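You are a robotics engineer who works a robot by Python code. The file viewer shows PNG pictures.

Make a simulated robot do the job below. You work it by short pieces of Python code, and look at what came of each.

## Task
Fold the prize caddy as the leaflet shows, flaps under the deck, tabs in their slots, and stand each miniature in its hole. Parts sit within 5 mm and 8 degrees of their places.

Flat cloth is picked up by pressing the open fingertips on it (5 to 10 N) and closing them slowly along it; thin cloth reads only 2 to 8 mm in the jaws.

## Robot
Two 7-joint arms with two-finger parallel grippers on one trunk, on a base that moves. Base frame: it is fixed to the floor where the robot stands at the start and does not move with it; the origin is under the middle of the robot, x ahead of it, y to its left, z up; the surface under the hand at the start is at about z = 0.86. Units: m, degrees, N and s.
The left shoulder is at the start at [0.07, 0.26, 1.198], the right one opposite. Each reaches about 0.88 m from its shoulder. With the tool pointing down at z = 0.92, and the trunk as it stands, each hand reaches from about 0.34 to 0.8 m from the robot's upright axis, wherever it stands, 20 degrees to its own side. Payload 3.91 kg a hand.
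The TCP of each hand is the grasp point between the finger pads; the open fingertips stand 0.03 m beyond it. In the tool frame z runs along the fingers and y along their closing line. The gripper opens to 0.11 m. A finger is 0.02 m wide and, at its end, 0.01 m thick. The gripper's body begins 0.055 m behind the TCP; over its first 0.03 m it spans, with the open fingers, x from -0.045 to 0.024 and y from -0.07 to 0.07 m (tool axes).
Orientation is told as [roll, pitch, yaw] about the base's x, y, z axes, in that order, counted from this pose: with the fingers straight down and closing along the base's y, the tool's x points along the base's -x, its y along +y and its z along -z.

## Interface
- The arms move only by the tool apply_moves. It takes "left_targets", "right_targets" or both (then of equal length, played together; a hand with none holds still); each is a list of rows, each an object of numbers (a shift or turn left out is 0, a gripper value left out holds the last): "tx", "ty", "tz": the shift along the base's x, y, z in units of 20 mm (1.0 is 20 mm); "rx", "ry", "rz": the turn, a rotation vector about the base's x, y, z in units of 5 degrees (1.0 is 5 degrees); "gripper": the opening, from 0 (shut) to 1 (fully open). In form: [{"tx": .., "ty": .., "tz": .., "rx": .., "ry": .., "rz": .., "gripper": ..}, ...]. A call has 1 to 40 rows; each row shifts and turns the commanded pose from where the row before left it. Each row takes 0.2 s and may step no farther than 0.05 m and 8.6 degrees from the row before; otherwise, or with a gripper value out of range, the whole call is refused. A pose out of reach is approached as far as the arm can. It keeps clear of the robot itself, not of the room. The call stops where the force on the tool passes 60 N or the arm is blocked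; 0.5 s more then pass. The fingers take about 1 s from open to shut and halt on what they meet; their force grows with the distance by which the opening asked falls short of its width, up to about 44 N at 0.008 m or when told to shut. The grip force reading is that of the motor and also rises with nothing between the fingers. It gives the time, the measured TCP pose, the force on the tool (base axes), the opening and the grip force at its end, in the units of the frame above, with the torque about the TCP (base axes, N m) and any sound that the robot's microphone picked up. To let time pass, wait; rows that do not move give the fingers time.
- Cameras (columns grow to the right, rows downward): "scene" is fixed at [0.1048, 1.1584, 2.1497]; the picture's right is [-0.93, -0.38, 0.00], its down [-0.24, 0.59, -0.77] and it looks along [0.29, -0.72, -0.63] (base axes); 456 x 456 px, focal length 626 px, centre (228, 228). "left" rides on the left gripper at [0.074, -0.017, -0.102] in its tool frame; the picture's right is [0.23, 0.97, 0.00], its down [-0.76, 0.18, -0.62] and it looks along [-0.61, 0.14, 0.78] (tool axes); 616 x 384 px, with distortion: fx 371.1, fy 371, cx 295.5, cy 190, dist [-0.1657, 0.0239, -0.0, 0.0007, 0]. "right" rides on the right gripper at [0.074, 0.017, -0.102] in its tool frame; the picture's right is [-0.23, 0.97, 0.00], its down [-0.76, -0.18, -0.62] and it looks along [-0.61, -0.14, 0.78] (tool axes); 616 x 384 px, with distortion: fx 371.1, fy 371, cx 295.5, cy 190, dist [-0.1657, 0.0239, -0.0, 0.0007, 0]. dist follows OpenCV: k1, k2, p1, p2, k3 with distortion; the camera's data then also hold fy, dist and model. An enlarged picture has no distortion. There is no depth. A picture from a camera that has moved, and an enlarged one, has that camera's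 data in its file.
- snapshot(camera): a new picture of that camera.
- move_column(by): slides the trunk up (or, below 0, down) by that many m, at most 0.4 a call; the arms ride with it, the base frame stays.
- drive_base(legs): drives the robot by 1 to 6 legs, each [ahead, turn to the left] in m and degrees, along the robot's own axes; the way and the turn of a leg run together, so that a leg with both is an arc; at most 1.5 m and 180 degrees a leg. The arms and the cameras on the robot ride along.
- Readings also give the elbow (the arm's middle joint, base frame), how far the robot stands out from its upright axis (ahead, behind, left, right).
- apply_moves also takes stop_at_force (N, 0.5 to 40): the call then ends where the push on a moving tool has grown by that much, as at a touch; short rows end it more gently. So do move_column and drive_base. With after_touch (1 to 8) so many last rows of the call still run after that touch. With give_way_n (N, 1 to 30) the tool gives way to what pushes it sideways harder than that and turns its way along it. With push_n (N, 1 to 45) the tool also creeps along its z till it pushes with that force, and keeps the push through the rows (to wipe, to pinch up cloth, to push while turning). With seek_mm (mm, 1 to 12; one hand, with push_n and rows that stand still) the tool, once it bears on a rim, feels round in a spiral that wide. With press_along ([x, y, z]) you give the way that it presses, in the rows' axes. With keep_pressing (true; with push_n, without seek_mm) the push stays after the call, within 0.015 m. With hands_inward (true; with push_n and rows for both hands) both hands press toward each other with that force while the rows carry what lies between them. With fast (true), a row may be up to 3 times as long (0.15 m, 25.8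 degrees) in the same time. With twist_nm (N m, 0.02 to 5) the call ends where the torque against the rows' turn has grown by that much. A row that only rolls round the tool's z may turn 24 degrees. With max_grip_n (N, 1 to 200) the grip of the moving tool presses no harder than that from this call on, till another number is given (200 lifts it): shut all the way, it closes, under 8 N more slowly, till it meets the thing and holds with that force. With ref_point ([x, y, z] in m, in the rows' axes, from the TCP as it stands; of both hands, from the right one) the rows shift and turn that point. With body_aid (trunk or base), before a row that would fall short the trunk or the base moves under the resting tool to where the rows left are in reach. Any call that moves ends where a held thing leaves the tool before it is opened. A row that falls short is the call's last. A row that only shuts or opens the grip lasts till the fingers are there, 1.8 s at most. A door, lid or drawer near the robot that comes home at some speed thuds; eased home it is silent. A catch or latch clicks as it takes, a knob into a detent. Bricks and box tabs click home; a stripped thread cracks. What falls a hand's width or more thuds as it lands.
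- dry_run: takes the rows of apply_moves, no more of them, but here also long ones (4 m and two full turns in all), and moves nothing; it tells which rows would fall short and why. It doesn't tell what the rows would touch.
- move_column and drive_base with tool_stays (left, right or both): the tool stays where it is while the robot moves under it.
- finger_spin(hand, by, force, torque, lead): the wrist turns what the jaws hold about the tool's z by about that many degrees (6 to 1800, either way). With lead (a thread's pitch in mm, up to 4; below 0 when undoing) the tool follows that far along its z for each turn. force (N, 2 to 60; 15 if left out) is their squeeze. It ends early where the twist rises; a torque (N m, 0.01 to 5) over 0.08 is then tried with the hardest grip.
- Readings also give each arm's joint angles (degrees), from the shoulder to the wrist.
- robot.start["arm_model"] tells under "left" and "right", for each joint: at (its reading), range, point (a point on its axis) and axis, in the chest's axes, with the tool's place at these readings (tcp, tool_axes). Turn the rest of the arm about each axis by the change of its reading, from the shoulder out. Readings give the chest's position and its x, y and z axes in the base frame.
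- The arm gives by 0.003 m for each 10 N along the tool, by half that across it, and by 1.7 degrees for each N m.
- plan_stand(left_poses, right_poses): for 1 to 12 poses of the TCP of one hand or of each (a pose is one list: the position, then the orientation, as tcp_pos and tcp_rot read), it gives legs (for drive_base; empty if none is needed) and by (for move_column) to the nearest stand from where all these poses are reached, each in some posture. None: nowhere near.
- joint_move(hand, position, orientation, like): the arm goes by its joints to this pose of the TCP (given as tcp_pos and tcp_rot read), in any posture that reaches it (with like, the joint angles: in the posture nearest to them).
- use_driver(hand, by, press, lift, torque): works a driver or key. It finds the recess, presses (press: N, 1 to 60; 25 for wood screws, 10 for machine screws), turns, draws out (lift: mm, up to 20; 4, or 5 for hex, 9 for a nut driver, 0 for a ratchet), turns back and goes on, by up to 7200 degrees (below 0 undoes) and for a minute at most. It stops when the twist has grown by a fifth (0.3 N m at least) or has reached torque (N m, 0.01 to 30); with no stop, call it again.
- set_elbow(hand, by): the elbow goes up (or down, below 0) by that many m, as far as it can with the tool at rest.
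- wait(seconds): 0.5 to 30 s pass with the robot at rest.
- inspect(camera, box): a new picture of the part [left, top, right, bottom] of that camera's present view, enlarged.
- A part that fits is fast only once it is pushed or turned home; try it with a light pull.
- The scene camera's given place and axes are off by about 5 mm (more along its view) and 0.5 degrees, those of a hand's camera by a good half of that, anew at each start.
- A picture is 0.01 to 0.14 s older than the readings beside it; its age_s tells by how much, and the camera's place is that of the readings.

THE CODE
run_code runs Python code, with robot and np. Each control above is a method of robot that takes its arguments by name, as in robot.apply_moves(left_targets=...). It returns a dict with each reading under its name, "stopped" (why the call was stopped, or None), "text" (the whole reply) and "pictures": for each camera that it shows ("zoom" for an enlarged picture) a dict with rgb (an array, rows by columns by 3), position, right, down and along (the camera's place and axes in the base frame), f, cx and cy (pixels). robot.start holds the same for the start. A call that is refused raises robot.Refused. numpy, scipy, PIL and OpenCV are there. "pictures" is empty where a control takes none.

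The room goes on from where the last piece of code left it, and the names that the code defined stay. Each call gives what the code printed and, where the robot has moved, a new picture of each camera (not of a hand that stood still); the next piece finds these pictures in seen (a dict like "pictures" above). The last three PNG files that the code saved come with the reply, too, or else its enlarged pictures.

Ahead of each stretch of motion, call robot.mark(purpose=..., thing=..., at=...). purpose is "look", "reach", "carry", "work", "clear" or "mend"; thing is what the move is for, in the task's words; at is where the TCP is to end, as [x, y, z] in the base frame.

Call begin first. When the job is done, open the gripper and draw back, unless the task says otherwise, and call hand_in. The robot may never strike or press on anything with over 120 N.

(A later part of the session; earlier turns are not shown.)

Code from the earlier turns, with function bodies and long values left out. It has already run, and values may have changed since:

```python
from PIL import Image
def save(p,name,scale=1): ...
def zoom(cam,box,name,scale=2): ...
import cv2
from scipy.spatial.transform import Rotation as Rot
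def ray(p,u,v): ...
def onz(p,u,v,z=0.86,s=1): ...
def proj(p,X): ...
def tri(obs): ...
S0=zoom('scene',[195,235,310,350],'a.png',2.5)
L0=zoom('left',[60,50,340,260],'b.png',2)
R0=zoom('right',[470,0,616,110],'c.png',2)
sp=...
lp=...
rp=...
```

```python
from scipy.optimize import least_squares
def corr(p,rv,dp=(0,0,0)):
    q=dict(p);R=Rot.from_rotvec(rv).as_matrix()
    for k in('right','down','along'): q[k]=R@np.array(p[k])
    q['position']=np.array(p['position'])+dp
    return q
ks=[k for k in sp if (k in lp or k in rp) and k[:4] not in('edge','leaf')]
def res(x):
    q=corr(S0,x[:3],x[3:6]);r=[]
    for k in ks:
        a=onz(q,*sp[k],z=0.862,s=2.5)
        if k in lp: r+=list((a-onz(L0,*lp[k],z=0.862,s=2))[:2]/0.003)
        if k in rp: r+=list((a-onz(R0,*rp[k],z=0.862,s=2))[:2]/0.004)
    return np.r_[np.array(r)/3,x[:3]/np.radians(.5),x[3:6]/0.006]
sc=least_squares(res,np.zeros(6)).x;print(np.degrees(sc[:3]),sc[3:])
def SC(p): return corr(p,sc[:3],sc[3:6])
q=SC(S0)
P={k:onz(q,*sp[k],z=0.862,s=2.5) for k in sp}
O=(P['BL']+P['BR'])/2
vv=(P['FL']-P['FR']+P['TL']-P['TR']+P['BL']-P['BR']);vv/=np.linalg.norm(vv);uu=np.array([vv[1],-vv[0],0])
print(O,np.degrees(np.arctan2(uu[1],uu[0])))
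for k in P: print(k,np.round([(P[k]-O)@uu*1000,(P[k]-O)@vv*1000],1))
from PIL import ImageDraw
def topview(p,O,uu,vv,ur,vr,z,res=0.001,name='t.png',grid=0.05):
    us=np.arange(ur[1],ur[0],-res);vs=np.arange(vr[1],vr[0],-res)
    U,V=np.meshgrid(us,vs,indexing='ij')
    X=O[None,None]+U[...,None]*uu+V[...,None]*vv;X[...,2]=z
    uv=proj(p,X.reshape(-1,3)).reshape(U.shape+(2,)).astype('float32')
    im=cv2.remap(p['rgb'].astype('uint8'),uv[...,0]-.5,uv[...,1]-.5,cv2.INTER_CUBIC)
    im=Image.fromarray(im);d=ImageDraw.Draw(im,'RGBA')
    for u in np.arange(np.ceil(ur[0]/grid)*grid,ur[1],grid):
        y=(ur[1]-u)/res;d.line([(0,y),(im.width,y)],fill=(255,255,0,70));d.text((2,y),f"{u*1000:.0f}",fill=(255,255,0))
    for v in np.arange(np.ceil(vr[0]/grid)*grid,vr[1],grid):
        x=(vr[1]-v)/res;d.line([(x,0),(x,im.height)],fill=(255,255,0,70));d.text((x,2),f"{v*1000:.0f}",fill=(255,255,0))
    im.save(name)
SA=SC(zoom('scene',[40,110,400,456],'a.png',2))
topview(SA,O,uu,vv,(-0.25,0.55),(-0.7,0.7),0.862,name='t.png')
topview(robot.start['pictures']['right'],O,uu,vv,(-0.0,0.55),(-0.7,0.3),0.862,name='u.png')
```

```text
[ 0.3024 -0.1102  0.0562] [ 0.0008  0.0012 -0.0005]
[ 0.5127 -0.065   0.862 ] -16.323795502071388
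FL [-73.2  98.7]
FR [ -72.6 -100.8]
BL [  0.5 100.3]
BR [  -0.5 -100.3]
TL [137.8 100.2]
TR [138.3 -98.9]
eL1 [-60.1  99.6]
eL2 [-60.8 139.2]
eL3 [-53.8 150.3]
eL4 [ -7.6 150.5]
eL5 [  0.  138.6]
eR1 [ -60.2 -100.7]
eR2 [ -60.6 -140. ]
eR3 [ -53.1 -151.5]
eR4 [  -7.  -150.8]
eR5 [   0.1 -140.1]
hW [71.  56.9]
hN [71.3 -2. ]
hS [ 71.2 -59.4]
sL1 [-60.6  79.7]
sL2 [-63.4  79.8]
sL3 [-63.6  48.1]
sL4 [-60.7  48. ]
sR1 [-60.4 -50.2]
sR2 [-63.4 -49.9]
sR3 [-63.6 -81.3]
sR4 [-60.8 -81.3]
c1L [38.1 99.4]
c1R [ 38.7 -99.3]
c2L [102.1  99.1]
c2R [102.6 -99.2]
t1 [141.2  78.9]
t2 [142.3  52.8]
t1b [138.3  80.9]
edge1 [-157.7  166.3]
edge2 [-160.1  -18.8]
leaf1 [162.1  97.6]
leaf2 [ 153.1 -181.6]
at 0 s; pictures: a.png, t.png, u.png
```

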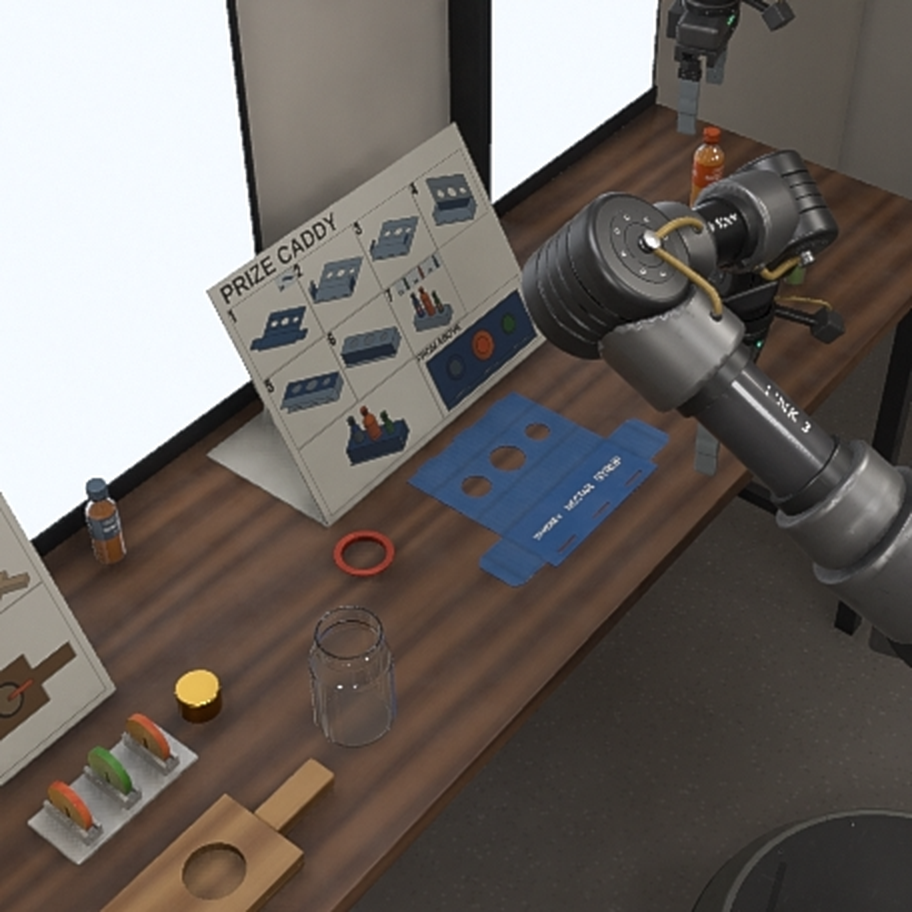

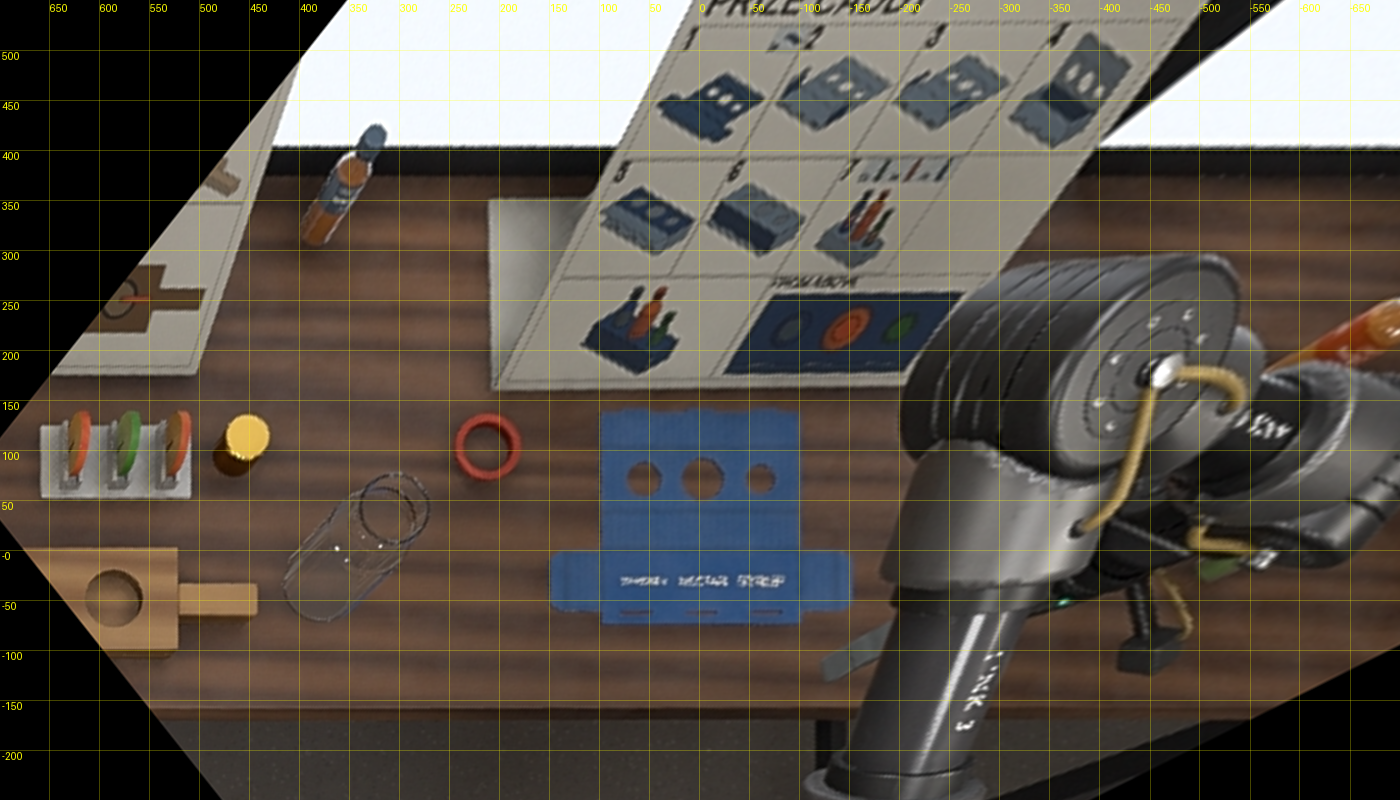

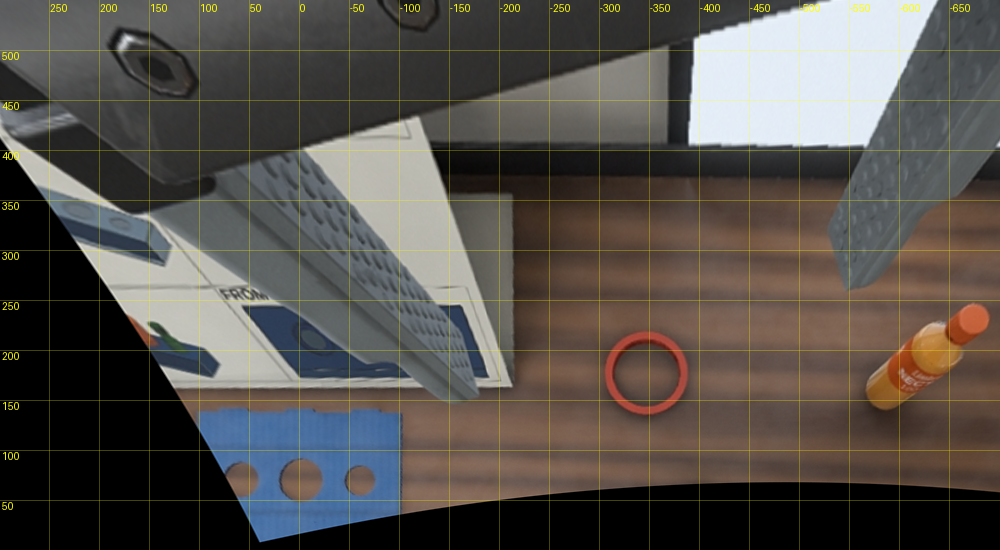

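```python
ZT=0.860
zz=np.array([0,0,1.])
O=np.array([O[0],O[1],ZT])
def C(u,v,h): return O+(u*uu+v*vv+h*zz)/1000
def toC(X): d=(np.asarray(X)-O)*1000; return np.stack([d@uu,d@vv,d@zz],-1)
RD=np.diag([-1.,1,-1])
def Rof(rpy): return Rot.from_euler('xyz',rpy,degrees=True).as_matrix()@RD
def rpyof(R): return Rot.from_matrix(R@RD).as_euler('xyz',degrees=True)
def rot(ax,deg): return Rot.from_rotvec(np.asarray(ax)*np.radians(deg)).as_matrix()
def ori(yaw=0,lv=0,lu=0):
    # yaw from the caddy's frame; lv: wrist leans to +v ; lu: wrist leans to +u
    y0=np.degrees(np.arctan2(uu[1],uu[0]))
    return rot(uu,-lv)@rot(vv,lu)@rot(zz,y0+yaw)@RD
def tip(u,v,h,R,off=(0,0,30)): return (C(u,v,h)-R@np.array(off)/1000,R)
last=dict(robot.start)
def cur(h): return (np.array(last[h+'_tcp_pos'],float),Rof(last[h+'_tcp_rot']))
def mkrow(a,b,g=None):
    d=(b[0]-a[0])/0.02; r=np.degrees(Rot.from_matrix(b[1]@a[1].T).as_rotvec())/5
    row=dict(tx=d[0],ty=d[1],tz=d[2],rx=r[0],ry=r[1],rz=r[2]); row={k:float(v) for k,v in row.items()}
    if g is not None: row['gripper']=float(np.clip(g/110,0,1))
    return row
def torows(start,poses):
    rows=[];a=start
    for b in poses:
        rows.append(mkrow(a,b,b[2] if len(b)>2 else None));a=b
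    return rows
AM=robot.start['arm_model']
def fk(h,q,chest=None):
    m=AM[h];R=np.eye(3);t=np.zeros(3);pts=[];axs=[]
    for i in range(7):
        p=np.array(m['point'][i]);a=np.array(m['axis'][i]);a=a/np.linalg.norm(a)
        pts.append(R@p+t);axs.append(R@a)
        Ri=rot(a,q[i]-m['at'][i]);t=t+R@(p-Ri@p);R=R@Ri
    cp=np.array(last['chest position']) if chest is None else chest[0]
    cR=np.array(last['chest axes']).T if chest is None else chest[1]
    return cR@(R@np.array(m['tcp'])+t)+cp,cR@R@np.array(m['tool_axes']).T,np.array(pts)@cR.T+cp,np.array(axs)@cR.T
def ik(h,pose,q0,chest=None,w=0.0004):
    rg=np.array(AM[h]['range']);q0=np.clip(q0,rg[:,0]+1.1,rg[:,1]-1.1)
    def f(q):
        p,R,_,_=fk(h,q,chest)
        return np.r_[(p-pose[0])*10,Rot.from_matrix(R@pose[1].T).as_rotvec()*2,(q-q0)*w]
    s=least_squares(f,q0,bounds=(rg[:,0]+1,rg[:,1]-1));e=f(s.x)
    return s.x,np.linalg.norm(e[:3])*100,np.degrees(np.linalg.norm(e[3:6])/2)
for yaw in (90,-90):
    ps=[tip(-30,123,60,ori(yaw)),tip(-30,123,0,ori(yaw)),tip(-30,116,16,ori(yaw,-45)),tip(-30,150,20,ori(yaw,10)),tip(-30,95,25,ori(yaw,0))]
    print(yaw,robot.dry_run(left_targets=torows(cur('left'),ps))['text'])
for yaw in (90,-90,0):
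    ps=[tip(-35,-60,60,ori(yaw,-30)),tip(-35,-60,5,ori(yaw,-30)),tip(-30,-123,60,ori(yaw)),tip(-30,-123,0,ori(yaw)),tip(-30,-116,16,ori(yaw,45))]
    print(yaw,robot.dry_run(right_targets=torows(cur('right'),ps))['text'])
```

```text
90 left hand would fall short: row 3 (row 3: joint 2, 5 at its end (1 is at the shoulder); short by 0.008 m and 11.0 degrees; another posture of the arm reaches the last pose; with body_aid the robot looks for a place from which the rows are in reach)
-90 left hand would fall short: row 1, 2, 3, 4, 5 (row 1: joint 3, 7 at its end (1 is at the shoulder); short by 0.19 m and 77.0 degrees; another posture of the arm reaches the last pose; with body_aid the robot looks for a place from which the rows are in reach)
90 right hand would fall short: row 1, 2, 3, 4, 5 (row 1: joint 1, 2 at its end (1 is at the shoulder); short by 0.005 m and 1.0 degrees; another posture of the arm reaches the last pose; with body_aid the robot looks for a place from which the rows are in reach)
-90 right hand would fall short: row 1, 2, 3, 4, 5 (row 1: joint 5, 7 at its end (1 is at the shoulder); short by 0.289 m and 80.0 degrees; another posture of the arm reaches the last pose; with body_aid the robot looks for a place from which the rows are in reach)
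0 right hand would fall short: row 1, 2, 3, 4, 5 (row 1: joint 1, 7 at its end (1 is at the shoulder); short by 0.18 m and 16.0 degrees; another posture of the arm reaches the last pose; with body_aid the robot looks for a place from which the rows are in reach)
at 0 s; pictures: scene
```

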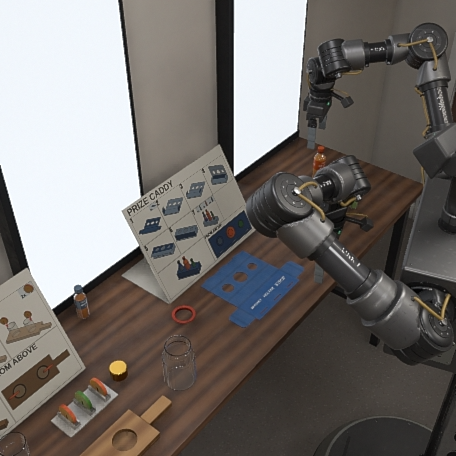

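```python
import time
def rodr(a,th):
    K=np.array([[0,-a[2],a[1]],[a[2],0,-a[0]],[-a[1],a[0],0]]);return np.eye(3)+np.sin(th)*K+(1-np.cos(th))*K@K
MM={h:dict(p=np.array(AM[h]['point']),a=np.array(AM[h]['axis'])/np.linalg.norm(AM[h]['axis'],axis=1)[:,None],at=np.array(AM[h]['at']),rg=np.array(AM[h]['range']),tcp=np.array(AM[h]['tcp']),T=Rot.from_matrix(np.array(AM[h]['tool_axes']).T).as_matrix()) for h in AM}
def chestnow(): return (np.array(last['chest position']),Rot.from_matrix(np.array(last['chest axes']).T).as_matrix())
def fk(h,q,chest=None):
    m=MM[h];t,R=chestnow() if chest is None else chest;pts=np.zeros((7,3));axs=np.zeros((7,3));dq=np.radians(np.asarray(q)-m['at'])
    for i in range(7):
        p=m['p'][i];a=m['a'][i];pts[i]=R@p+t;axs[i]=R@a
        Ri=rodr(a,dq[i]);t=t+R@(p-Ri@p);R=R@Ri
    return R@m['tcp']+t,R@m['T'],pts,axs
def ik(h,pose,q0,chest=None,it=60,cen=0.0):
    m=MM[h];rg=m['rg'];q=np.array(q0,float);chest=chest or chestnow();mid=rg.mean(1);hw=(rg[:,1]-rg[:,0])/2
    for k in range(it):
        p,R,pts,axs=fk(h,q,chest)
        e=np.r_[pose[0]-p,0.3*cv2.Rodrigues(pose[1]@R.T)[0].ravel()]
        if np.linalg.norm(e)<1e-4 and (cen==0 or k>it-10): break
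        J=np.vstack([np.cross(axs,p-pts).T,0.3*axs.T])
        n=np.linalg.norm(e);ee=e*min(1,0.1/max(n,1e-9));free=np.ones(7)
        for _ in range(3):
            Jf=J*free;Jp=Jf.T@np.linalg.inv(Jf@Jf.T+1e-4*np.eye(6));dq=np.degrees(Jp@ee)
            if cen and k<=it-10: dq+=(np.diag(free)-Jp@Jf)@(-cen*((q-mid)/hw)**5*100/hw)
            bad=((q+dq<rg[:,0])&(q<=rg[:,0]+1e-6))|((q+dq>rg[:,1])&(q>=rg[:,1]-1e-6))
            if not bad.any(): break
            free[bad]=0
        q=np.clip(q+dq,rg[:,0],rg[:,1])
    return q,np.linalg.norm(e)*1000
def margin(h,q): rg=MM[h]['rg'];return np.minimum(q-rg[:,0],rg[:,1]-q).min()
rng=np.random.default_rng(0)
def sols(h,pose,n=25,chest=None):
    out=[];rg=MM[h]['rg']
    for i in range(n):
        q,e=ik(h,pose,rng.uniform(rg[:,0],rg[:,1]),chest,it=90,cen=20)
        if e<1 and not any(np.abs(q-o).max()<15 for o in out): out.append(q)
    return sorted(out,key=lambda q:-margin(h,q))
t0=time.time()
for h,s in(('left',1),('right',-1)):
    for nm,ps in dict(pinch=tip(-30,123*s,0,ori(90*s)),tilt=tip(-30,116*s,16,ori(90*s,-45*s)),hold=tip(-35,70*s,2,ori(0,35*s))).items():
        for q in sols(h,ps): print(h,nm,np.round(q),round(margin(h,q)),fk(h,q)[2][3])
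print(time.time()-t0)
```

```text
left pinch [ 102.    4. -119.   92.  -62.   11. -109.] 22 [0.4444 0.2623 1.2593]
left hold [ 80.  23. -92.  92. -57.  12. 144.] 27 [0.4254 0.3781 1.135 ]
right pinch [ 103.   23. -120.  117.  -63.   -0.  -73.] 21 [ 0.423  -0.3814  1.2642]
right tilt [ 105.  -20. -145.   85.  -78.   37.  -78.] 2 [ 0.4139 -0.112   1.2624]
right hold [ 66.  45. -76. 122. -60. -14. 172.] 0 [ 0.3356 -0.5062  1.0867]
right hold [ 109.  -20.  147.  121.   72.  -16. -169.] 0 [ 0.4198 -0.1454  1.2914]
2.5172433853149414
at 0 s; pictures: none, as the robot has not moved
```

```python
def chest_at(x,y,hd,z): return (np.array([x,y,z]),rot(zz,hd))
def best(h,pose,chest):
    b=(-1,None)
    for q0 in ([90,10,-110,90,-50,0,0],[60,20,-60,60,-30,0,0]):
      for j7 in(-90,90):
        q0[6]=j7
        q,e=ik(h,pose,q0,chest,it=80,cen=20)
        if e<1 and margin(h,q)>b[0]: b=(margin(h,q),q)
    return b
def keyposes(h):
    s=1 if h=='left' else -1
    return dict(pinch=tip(-30,123*s,0,ori(90)),tilt=tip(-30,116*s,16,ori(90,-40*s)),fl0=tip(-30,130*s,25,ori(180,50*s)),fl1=tip(-30,100*s,40,ori(180,-55*s)),hold=tip(-35,70*s,2,ori(90,40*s)),big=tip(71,87*s,0,ori(180)),big2=tip(45,87*s,55,ori(180,0,-50)),strad=tip(-30,0,10,ori(90)),hi=tip(20,0,130,ori(180)))
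for (x,y,hd) in((0,0,0),(0,0,-16),(0.05,-0.015,-16)):
  for z in(1.2,1.3,1.42):
    ch=chest_at(x,y,hd,z)
    for h in('left','right'):
        print(x,hd,z,h,{k:round(best(h,p,ch)[0]) for k,p in keyposes(h).items()})
```

```text
0 0 1.2 left {'pinch': 22, 'tilt': -1, 'fl0': 36, 'fl1': -1, 'hold': 38, 'big': 11, 'big2': 24, 'strad': 11, 'hi': 7}
0 0 1.2 right {'pinch': 21, 'tilt': 7, 'fl0': 20, 'fl1': -1, 'hold': 22, 'big': 21, 'big2': 4, 'strad': 22, 'hi': 22}
0 0 1.3 left {'pinch': 22, 'tilt': -1, 'fl0': 37, 'fl1': -1, 'hold': 37, 'big': 7, 'big2': 41, 'strad': 11, 'hi': 7}
0 0 1.3 right {'pinch': 21, 'tilt': 4, 'fl0': 32, 'fl1': -1, 'hold': 34, 'big': 21, 'big2': 14, 'strad': 21, 'hi': 22}
0 0 1.42 left {'pinch': 24, 'tilt': 11, 'fl0': 39, 'fl1': 0, 'hold': 29, 'big': 5, 'big2': 39, 'strad': 8, 'hi': 5}
0 0 1.42 right {'pinch': 23, 'tilt': 0, 'fl0': 52, 'fl1': -1, 'hold': 50, 'big': 22, 'big2': 28, 'strad': 20, 'hi': 21}
0 -16 1.2 left {'pinch': 21, 'tilt': 6, 'fl0': 38, 'fl1': -1, 'hold': 34, 'big': 20, 'big2': 16, 'strad': 23, 'hi': 22}
0 -16 1.2 right {'pinch': 22, 'tilt': -1, 'fl0': 35, 'fl1': -1, 'hold': 36, 'big': 16, 'big2': 11, 'strad': 8, 'hi': 6}
0 -16 1.3 left {'pinch': 22, 'tilt': 5, 'fl0': 40, 'fl1': -1, 'hold': 39, 'big': 21, 'big2': 27, 'strad': 22, 'hi': 22}
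0 -16 1.3 right {'pinch': 21, 'tilt': -1, 'fl0': 43, 'fl1': -1, 'hold': 38, 'big': 14, 'big2': 23, 'strad': 7, 'hi': 6}
0 -16 1.42 left {'pinch': 25, 'tilt': 1, 'fl0': 44, 'fl1': 0, 'hold': 30, 'big': 21, 'big2': 45, 'strad': 22, 'hi': 21}
0 -16 1.42 right {'pinch': 20, 'tilt': 6, 'fl0': 47, 'fl1': -1, 'hold': 42, 'big': 11, 'big2': 33, 'strad': 5, 'hi': 4}
0.05 -16 1.2 left {'pinch': 21, 'tilt': 9, 'fl0': 28, 'fl1': -1, 'hold': 23, 'big': 21, 'big2': 7, 'strad': 23, 'hi': 23}
0.05 -16 1.2 right {'pinch': 22, 'tilt': -1, 'fl0': 24, 'fl1': -1, 'hold': 27, 'big': 20, 'big2': 4, 'strad': 9, 'hi': 9}
0.05 -16 1.3 left {'pinch': 21, 'tilt': 6, 'fl0': 40, 'fl1': -1, 'hold': 35, 'big': 21, 'big2': 18, 'strad': 22, 'hi': 23}
0.05 -16 1.3 right {'pinch': 21, 'tilt': -1, 'fl0': 36, 'fl1': -1, 'hold': 38, 'big': 19, 'big2': 16, 'strad': 8, 'hi': 8}
0.05 -16 1.42 left {'pinch': 24, 'tilt': 3, 'fl0': 46, 'fl1': -1, 'hold': 28, 'big': 22, 'big2': 26, 'strad': 22, 'hi': 21}
0.05 -16 1.42 right {'pinch': 20, 'tilt': -1, 'fl0': 48, 'fl1': -1, 'hold': 43, 'big': 15, 'big2': 30, 'strad': 8, 'hi': 7}
at 0 s; pictures: none, as the robot has not moved
```

```python
for hd in (0,-8):
 for z in(1.2,1.3,1.42):
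    ch=chest_at(0,0,hd,z)
    for h,s in(('left',1),('right',-1)):
        print(hd,z,h,{l:round(best(h,tip(-30,95*s,40,ori(135,-l*s)),ch)[0]) for l in(10,20,25,30,35,40)})
sp0=SC(robot.start['pictures']['scene'])
print('table corner',toC(onz(sp0,299,137)),toC(onz(sp0,422,184)))
print('syrup base',toC(onz(sp0,290+528/912*110,130+635/912*110)))
# leaflet top-left corner: on plane v=208
o,d=ray(sp0,121.5,210.5);t=(208-toC(o)[1])/(d@vv*1000);print('leaflet top',toC(o+t*d))
q0=np.array(last['right_joint angles'])
ps=tip(-30,-40,110,ori(90,-35))
m,q1=best('right',ps,chestnow());print(m,q1)
for s in np.linspace(0,1,11):
    p,R,pts,_=fk('right',q0+(q1-q0)*s);print(np.round(toC(p)),np.round(rpyof(R)),np.round(toC(pts[3])))
```

```text
0 1.2 left {10: 16, 20: 7, 25: 2, 30: 0, 35: -1, 40: -1}
0 1.2 right {10: 20, 20: 17, 25: 16, 30: 13, 35: 9, 40: 4}
0 1.3 left {10: 15, 20: 6, 25: 2, 30: -1, 35: -1, 40: -1}
0 1.3 right {10: 19, 20: 16, 25: 14, 30: 11, 35: 8, 40: 4}
0 1.42 left {10: 14, 20: 9, 25: 8, 30: 7, 35: 7, 40: 7}
0 1.42 right {10: 18, 20: 13, 25: 11, 30: 8, 35: 4, 40: 0}
-8 1.2 left {10: 19, 20: 16, 25: 12, 30: 7, 35: 3, 40: 0}
-8 1.2 right {10: 20, 20: 13, 25: 9, 30: 4, 35: 0, 40: -1}
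-8 1.3 left {10: 18, 20: 14, 25: 11, 30: 7, 35: 2, 40: -1}
-8 1.3 right {10: 18, 20: 13, 25: 8, 30: 3, 35: -1, 40: -1}
-8 1.42 left {10: 17, 20: 11, 25: 8, 30: 4, 35: 0, 40: 0}
-8 1.42 right {10: 16, 20: 10, 25: 6, 30: 1, 35: -1, 40: 2}
table corner [ 373.6954 -769.9244   -0.    ] [-142.5318 -773.4825   -0.    ]
syrup base [ -19.0555 -509.6868   -0.    ]
leaflet top [313.0251 208.     262.0656]
18.73490900283086 [ 95.3412  41.4367 -94.2445 125.2651 -52.6663  -3.4001  99.9184]
[  60. -360.  341.] [ 0. -0. -0.] [-170. -474.  616.]
[  47. -447.  332.] [ 4. -6. -6.] [-218. -547.  594.]
[  29. -501.  294.] [ 10. -10. -10.] [-255. -606.  547.]
[  18. -516.  238.] [ 16. -13. -11.] [-274. -647.  485.]
[  17. -491.  180.] [ 23. -16.  -9.] [-270. -668.  416.]
[  24. -431.  134.] [ 29. -19.  -3.] [-244. -668.  353.]
[  32. -349.  109.] [ 32. -24.   5.] [-201. -649.  306.]
[  31. -258.  104.] [ 32. -30.  17.] [-147. -612.  282.]
[  17. -172.  113.] [ 26. -35.  33.] [ -92. -563.  284.]
[  -5. -103.  125.] [ 14. -38.  53.] [ -45. -505.  313.]
[-30. -57. 135.] [  0. -35.  74.] [ -16. -444.  364.]
at 0 s; pictures: none, as the robot has not moved
```

```python
from scipy.spatial.transform import Slerp
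o,d=ray(sp0,290+700/912*110,130+50/912*110);t=(390-toC(o)[0])/(d@uu*1000);print('room corner',toC(o+t*d))
def path(start,wps,step=0.035,ang=7,n=None,g=None,g0=None,ease=True,rnd=0.03):
    W=[start]+list(wps)
    L=[max(np.linalg.norm(b[0]-a[0])/step,np.degrees(Rot.from_matrix(b[1]@a[1].T).magnitude())/ang,1e-3) for a,b in zip(W,W[1:])]
    S=np.r_[0,np.cumsum(L)];T=S[-1]
    if n is None: n=int(np.ceil(T))+(2 if ease else 0)
    w=np.ones(n)
    if ease and n>=5: w[0]=w[-1]=0.3;w[1]=w[-2]=0.7
    s=np.clip(np.cumsum(w)/w.sum()*T,0,T)
    sl=Slerp(S,Rot.from_matrix([x[1] for x in W]));Pp=np.array([x[0] for x in W]);out=[]
    for si in s:
        r=min(rnd/step,si,T-si);ss=np.linspace(si-r,si+r,9)
        p=np.array([np.interp(ss,S,Pp[:,k]).mean() for k in range(3)])
        gg=None if g is None else (g if g0 is None else g0+(g-g0)*si/T)
        out.append((p,sl(si).as_matrix(),gg))
    return out
def tipC(h,off=(0,0,30)): p,R=cur(h);return toC(p+R@np.array(off)/1000)
def rep(r,hs=('left','right')):
    global last
    last={**last,**r}
    if r.get('stopped'): print('STOPPED',r['stopped'])
    for h in hs: print(h,'tip',np.round(tipC(h),1),'rot',last[h+'_tcp_rot'],'F',np.round([np.dot(last[h+'_contact_force'],a) for a in(uu,vv,zz)],1),'op',last[h+'_opening'],'gf',last[h+'_grip_force'],'q',np.round(last[h+'_joint angles']))
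    for l in r['text'].split('\n'):
        if l.split(':')[0] not in robot.start: print('  >',l)
    return r
def go(L=None,R=None,**kw):
    a={}
    if L is not None: a['left_targets']=torows(cur('left'),L)
    if R is not None: a['right_targets']=torows(cur('right'),R)
    return rep(robot.apply_moves(**a,**kw))
def dry(L=None,R=None):
    a={}
    if L is not None: a['left_targets']=torows(cur('left'),L)
    if R is not None: a['right_targets']=torows(cur('right'),R)
    t=robot.dry_run(**a)['text'];print('dry:',t);return 'short' not in t
def mark(p,t,pose): robot.mark(purpose=p,thing=t,at=[float(x) for x in pose[0]])
tg=tip(-30,133,40,ori(90))
pl=path(cur('left'),[tg],g=80)
if dry(L=pl):
    mark('reach','left end wall of the caddy',tg);go(L=pl)
```

```text
room corner [  390.     -1521.4237  -358.954 ]
dry: every row is in reach
left tip [-30.9 134.8  40. ] rot [0.0, -0.1, 73.6] F [-0.5  1.1  0.3] op 0.0798 gf 0.0 q [ 103.    8. -113.   94.  -68.   12. -110.]
right tip [  60.2 -360.5  311.8] rot [0.0, 0.1, 0.0] F [-0.  -0.3 -0.5] op 0.1098 gf 0.0 q [-23. 144.  26.  99. -70.  46. 131.]
  > left joints allow a turn about the tool's z of: [70.0, -280.0]
at 3 s; pictures: scene, left
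```

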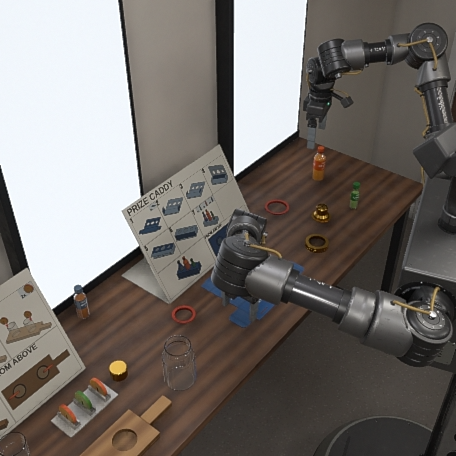

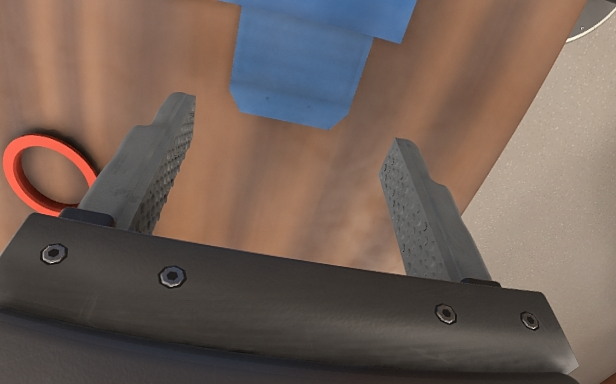

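```python
L1=zoom('left',[160,0,440,175],'a.png',2)
topview(L1,O,uu,vv,(-0.09,0.03),(0.07,0.18),0.8615,res=0.000125,name='t.png',grid=0.01)
SB=SC(zoom('scene',[255,135,385,265],'b.png',2))
```

```text
at 3 s; pictures: a.png, t.png, b.png
```

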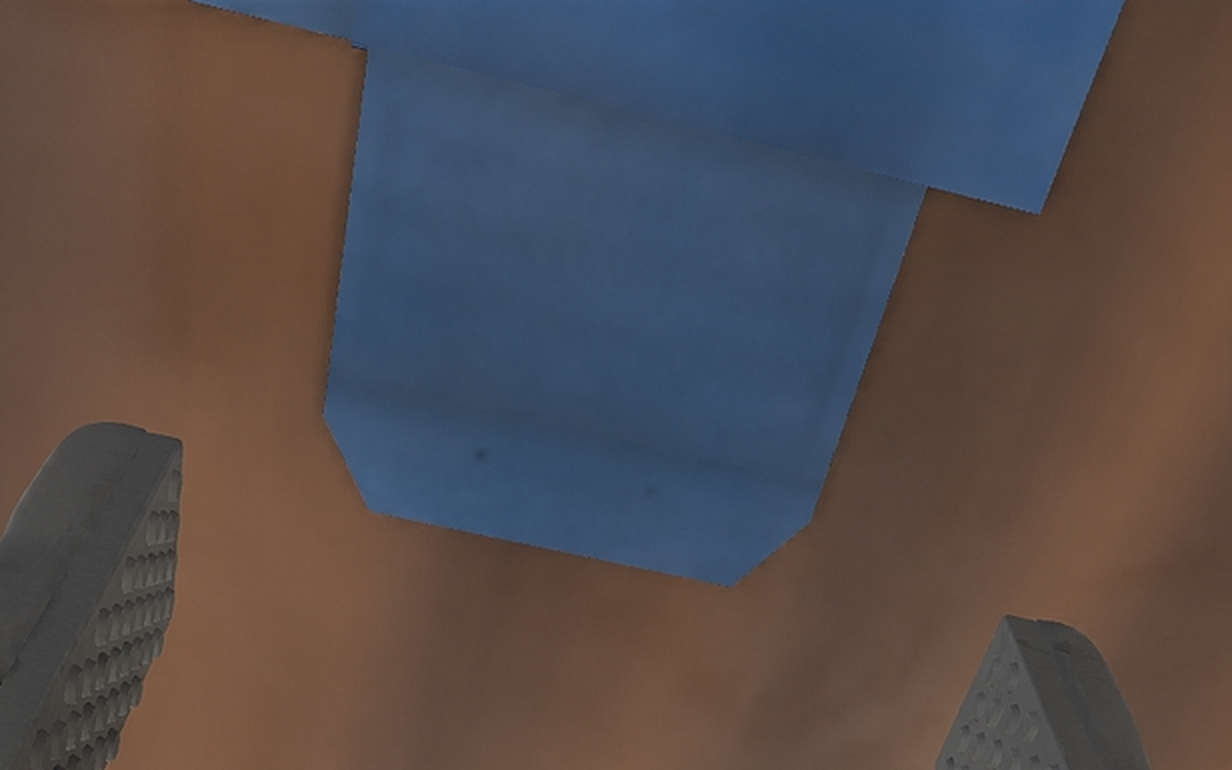

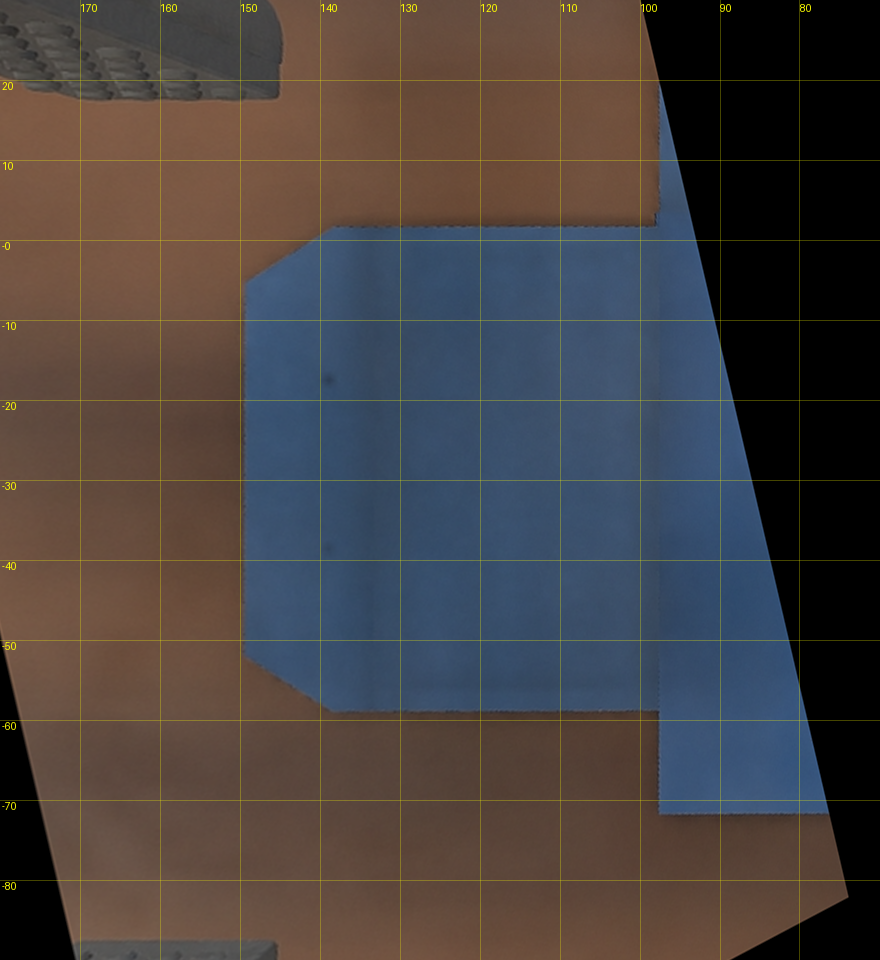

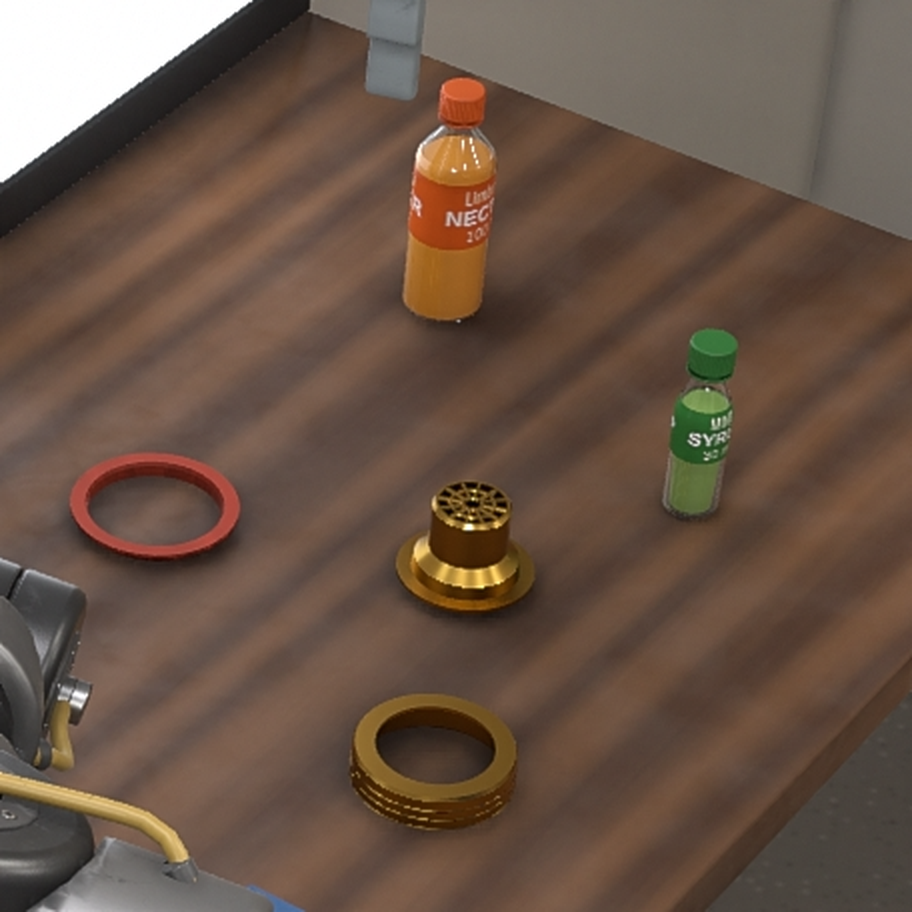

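```python
for nm,(a,b) in dict(goldring=(432,783),sifter=(465,568),syrup=(691,500),nectar=(442,296),ring=(155,508)).items(): print(nm,np.round(toC(onz(SB,a,b,s=2))))
p,R=cur('left')
print(proj(L1,[p+R@np.array([.01,y,.03]) for y in(-.0399,.0399)])*2)
L1pose=cur('left')
tg=tip(-28,-45,150,ori(90,-38))
m,q1=best('right',tg,chestnow());print(m,q1)
q0=np.array(last['right_joint angles'])
for s in np.linspace(0,1,11):
    p,R,pts,_=fk('right',q0+(q1-q0)*s);print(np.round(toC(p)),np.round(toC(pts[3])))
mark('reach','base of the caddy, to hold it down',tg)
rep(robot.joint_move(hand='right',position=[float(x) for x in tg[0]],orientation=[float(x) for x in rpyof(tg[1])],like=[float(x) for x in q1]));
```

```text
goldring [ -31. -258.   -0.]
sifter [  40. -399.   -0.]
syrup [ -18. -511.   -0.]
nectar [ 168. -582.   -0.]
ring [ 181. -346.   -0.]
[[ 202.7127  432.9449]
 [1010.142   604.5114]]
17.34732654691483 [ 98.7736  44.4858 -91.9483 126.6527 -52.0921   0.8007 101.2519]
[  59. -360.  341.] [-170. -473.  616.]
[  46. -443.  336.] [-220. -545.  596.]
[  28. -496.  303.] [-259. -604.  551.]
[  17. -511.  252.] [-278. -646.  491.]
[  17. -487.  200.] [-276. -668.  424.]
[  26. -430.  159.] [-251. -670.  363.]
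[  34. -351.  138.] [-208. -653.  317.]
[  34. -262.  137.] [-154. -619.  294.]
[  21. -179.  148.] [-100. -573.  299.]
[  -2. -110.  163.] [ -54. -520.  329.]
[-28. -63. 174.] [ -26. -462.  382.]
left tip [-31.3 134.5  40.2] rot [0.0, -0.2, 73.5] F [ 0.6 -0.3 -0.3] op 0.0798 gf 0.0 q [ 104.    8. -114.   94.  -68.   12. -110.]
right tip [-26.4 -45.1 150.3] rot [0.1, -38.0, 73.8] F [-0.4  0.5 -0.3] op 0.1098 gf 0.2 q [ 97.  44. -89. 126. -54.   1. 101.]
at 8 s; pictures: scene, right
```

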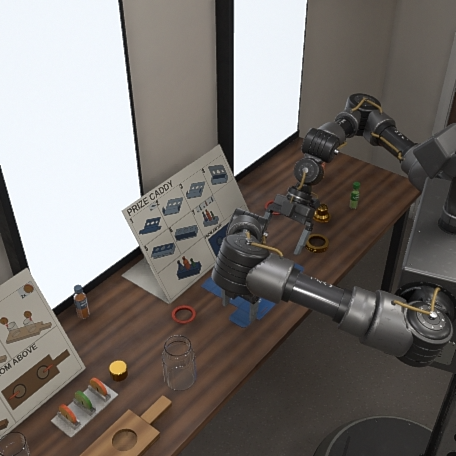

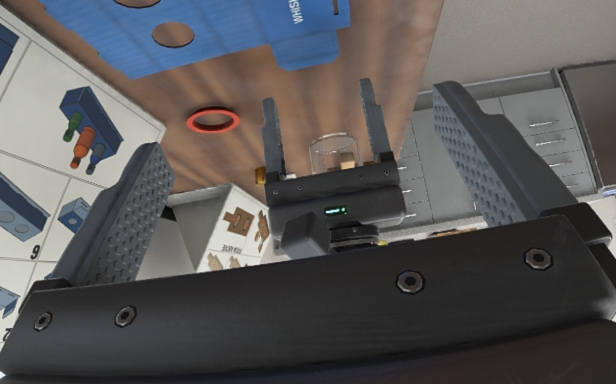

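```python
R1=zoom('right',[130,0,400,170],'a.png',2);R1pose=cur('right')
hR=tip(-30,-35,6,ori(90,-38),off=(10,0,30));tl=tip(-30,133,5,ori(90))
pr=path(cur('right'),[hR],g=24,g0=110);pl=path(cur('left'),[tl],n=len(pr))
if dry(pl,pr):
    mark('reach','base of the caddy, to hold it down',hR);go(pl,pr)
    print(tipC('right',(10,0,30)))
    mark('work','hold the base of the caddy down',tip(-30,-35,1.5,ori(90,-38),off=(10,0,30)))
    rep(robot.apply_moves(right_targets=[{}]*3,push_n=12,press_along=[0,0,-1],keep_pressing=True));print(tipC('right',(10,0,30)))
```

```text
dry: every row is in reach
left tip [-30.5 133.2   4.5] rot [-0.3, 0.2, 73.7] F [0.1 0.2 0. ] op 0.0798 gf 0.1 q [ 100.    7. -115.   92.  -65.    9. -111.]
right tip [-32.7 -25.7  11.8] rot [-0.1, -38.2, 73.7] F [-0.6  0.   0. ] op 0.0234 gf 0.2 q [ 79.  41. -95. 120. -44. -14.  85.]
  > left joints allow a turn about the tool's z of: [70.0, -290.0]
  > right joints allow a turn about the tool's z of: [90.0, -260.0]
[-32.7416 -33.6027   5.6402]
left tip [-30.7 133.9   4.5] rot [-0.3, 0.2, 73.6] F [-0.   0.1  0.2] op 0.0798 gf 0.0 q [ 100.    7. -115.   92.  -65.    9. -111.]
right tip [-31.9 -26.4   8.6] rot [-0.3, -38.7, 74.0] F [ 1.5  0.1 12.4] op 0.0234 gf 0.1 q [ 78.  41. -95. 119. -43. -14.  84.]
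  > left_mean force: [-0.32, 0.08, -0.25]
  > right_mean force: [0.59, -0.13, 4.95]
  > right_still pressing with: 12
  > right joints allow a turn about the tool's z of: [90.0, -260.0]
[-31.8094 -34.2299   2.335 ]
at 10 s; pictures: scene, right, left, a.png
```

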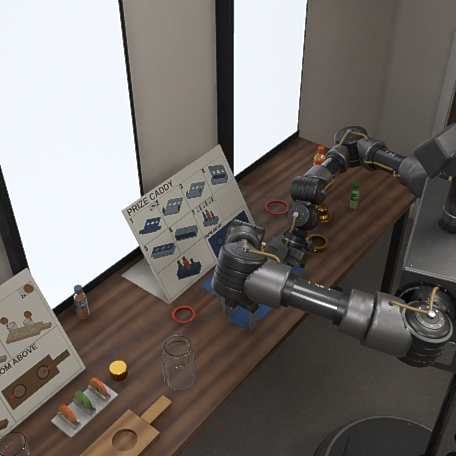

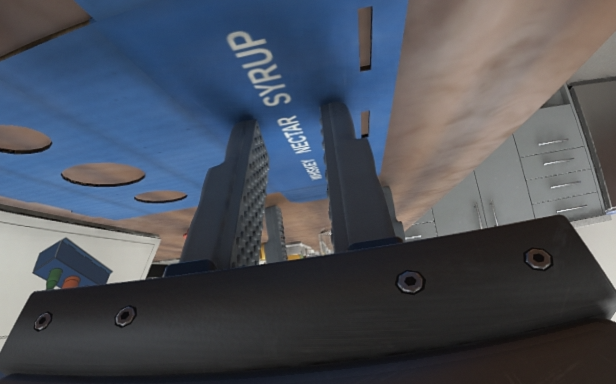

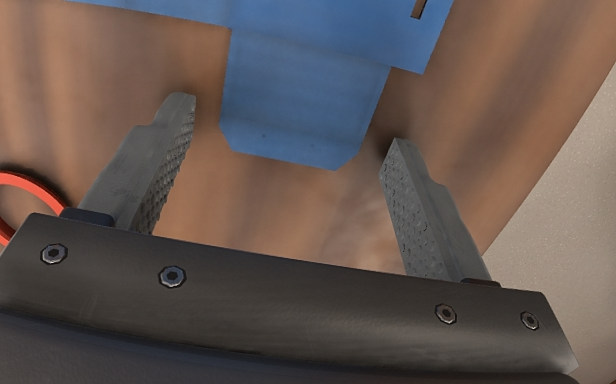

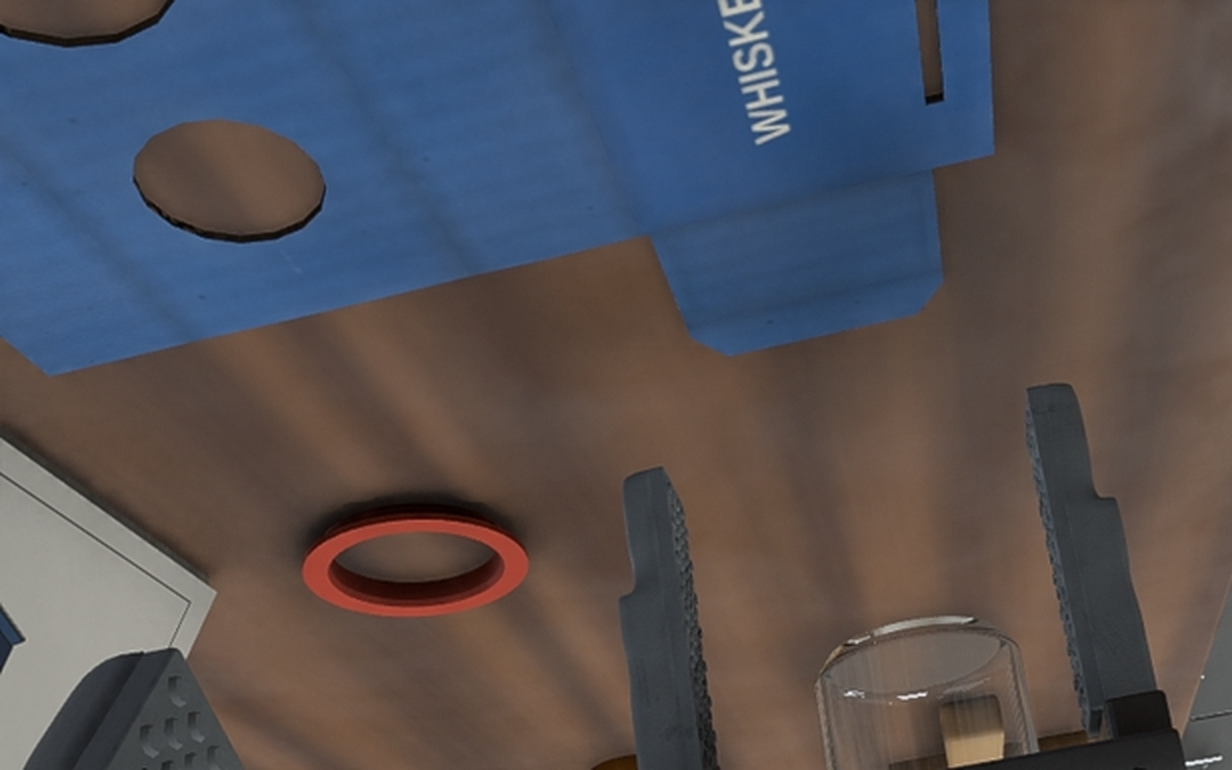

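```python
L2=zoom('left',[160,0,460,188],'a.png',2);L2pose=cur('left')
tl=tip(-30,133,2.5,ori(90))
mark('reach','left end wall of the caddy',tip(-30,133,0,ori(90)))
rows=torows(cur('left'),[tl+(68,)])+[{}]*2
rep(robot.apply_moves(left_targets=rows,push_n=2.5))
L3=zoom('left',[160,0,460,188],'a.png',2);L3pose=cur('left')
```

```text
left tip [-29.5 131.7   0.9] rot [0.1, -0.1, 73.6] F [-0.3  0.5 -0.7] op 0.0681 gf 0.0 q [ 100.    6. -116.   92.  -66.    9. -111.]
right tip [-31.9 -26.4   8.6] rot [-0.3, -38.8, 74.0] F [-0.2  1.5 11.3] op 0.0234 gf 0.1 q [ 78.  41. -95. 119. -43. -14.  84.]
  > left_mean force: [-0.02, -0.07, -0.21]
  > right_mean force: [0.59, -0.02, 13.17]
  > right_still pressing with: 12
  > left joints allow a turn about the tool's z of: [70.0, -290.0]
at 11 s; pictures: scene, left, a.png
```

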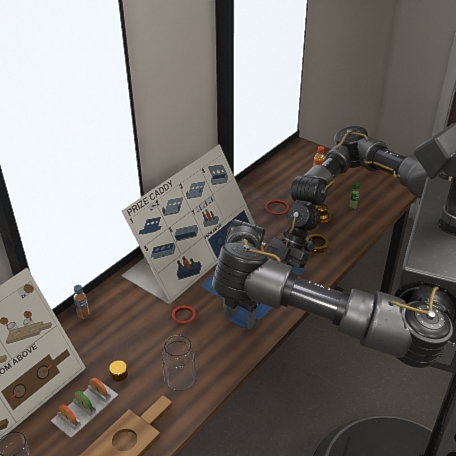

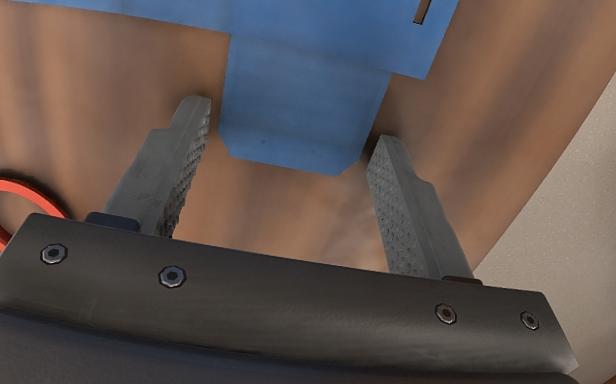

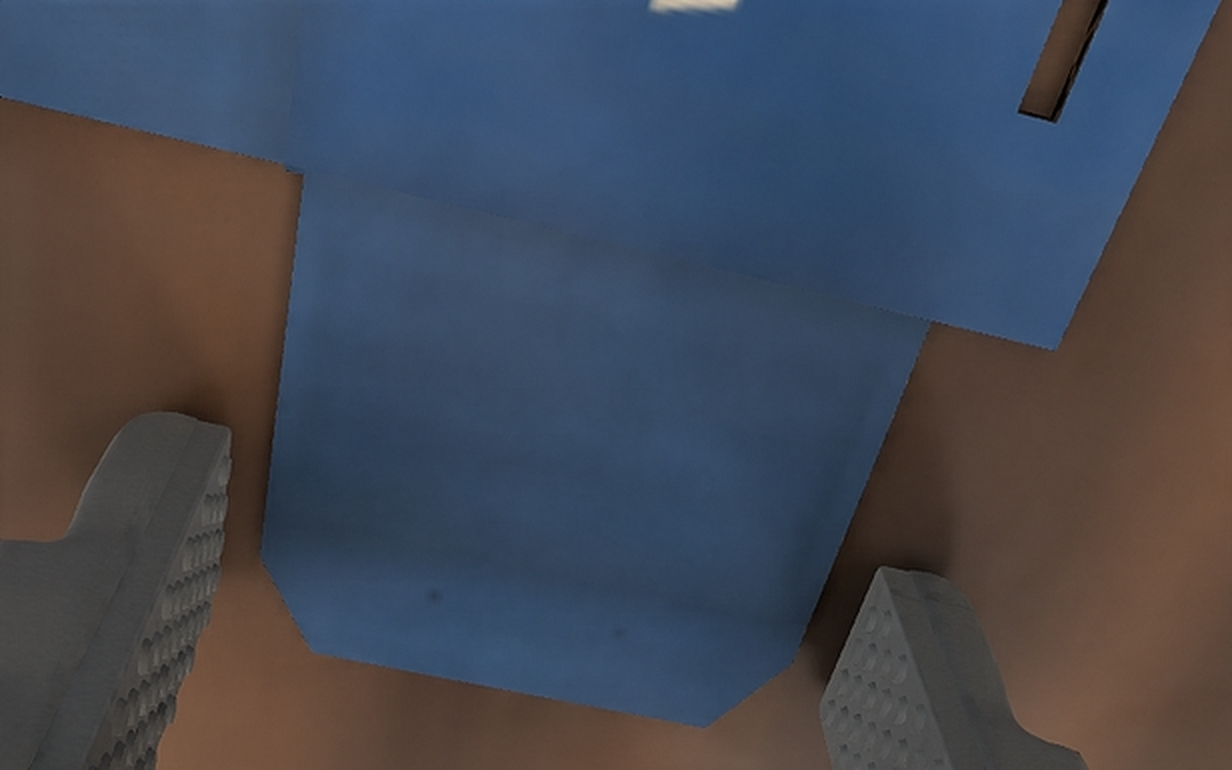

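```python
r=rep(robot.apply_moves(left_targets=[{}]*6,push_n=2.5))
if r['left_mean force'][2]>0.8:
    rep(robot.apply_moves(left_targets=[{'gripper':0.45},{},{}],max_grip_n=5))
L4=zoom('left',[160,0,460,188],'a.png',2);L4pose=cur('left')
```

```text
left tip [-29.8 132.7  -0.2] rot [0.0, -0.1, 73.6] F [-0.5  1.9  1.9] op 0.0681 gf 0.0 q [ 100.    6. -116.   92.  -65.    9. -111.]
right tip [-31.9 -26.4   8.6] rot [-0.3, -38.8, 74.0] F [ 0.4  0.2 13.5] op 0.0234 gf 0.1 q [ 78.  41. -95. 119. -43. -14.  84.]
  > left_mean force: [0.74, 0.25, 2.15]
  > right_mean force: [0.97, -0.02, 12.13]
  > right_still pressing with: 12
  > left joints allow a turn about the tool's z of: [70.0, -290.0]
left tip [-29.7 132.7   0. ] rot [0.3, -0.1, 73.7] F [-1.3 -0.7  1.2] op 0.06 gf 4.8 q [ 100.    6. -116.   91.  -65.    9. -112.]
right tip [-31.9 -26.4   8.6] rot [-0.3, -38.8, 74.0] F [ 1.   1.9 11.9] op 0.0234 gf 0.1 q [ 78.  41. -95. 119. -43. -14.  84.]
  > left_mean force: [0.35, -0.08, 2.08]
  > right_mean force: [0.52, 0.05, 12.51]
  > right_still pressing with: 12
  > left joints allow a turn about the tool's z of: [70.0, -290.0]
at 14 s; pictures: scene, left, a.png
```

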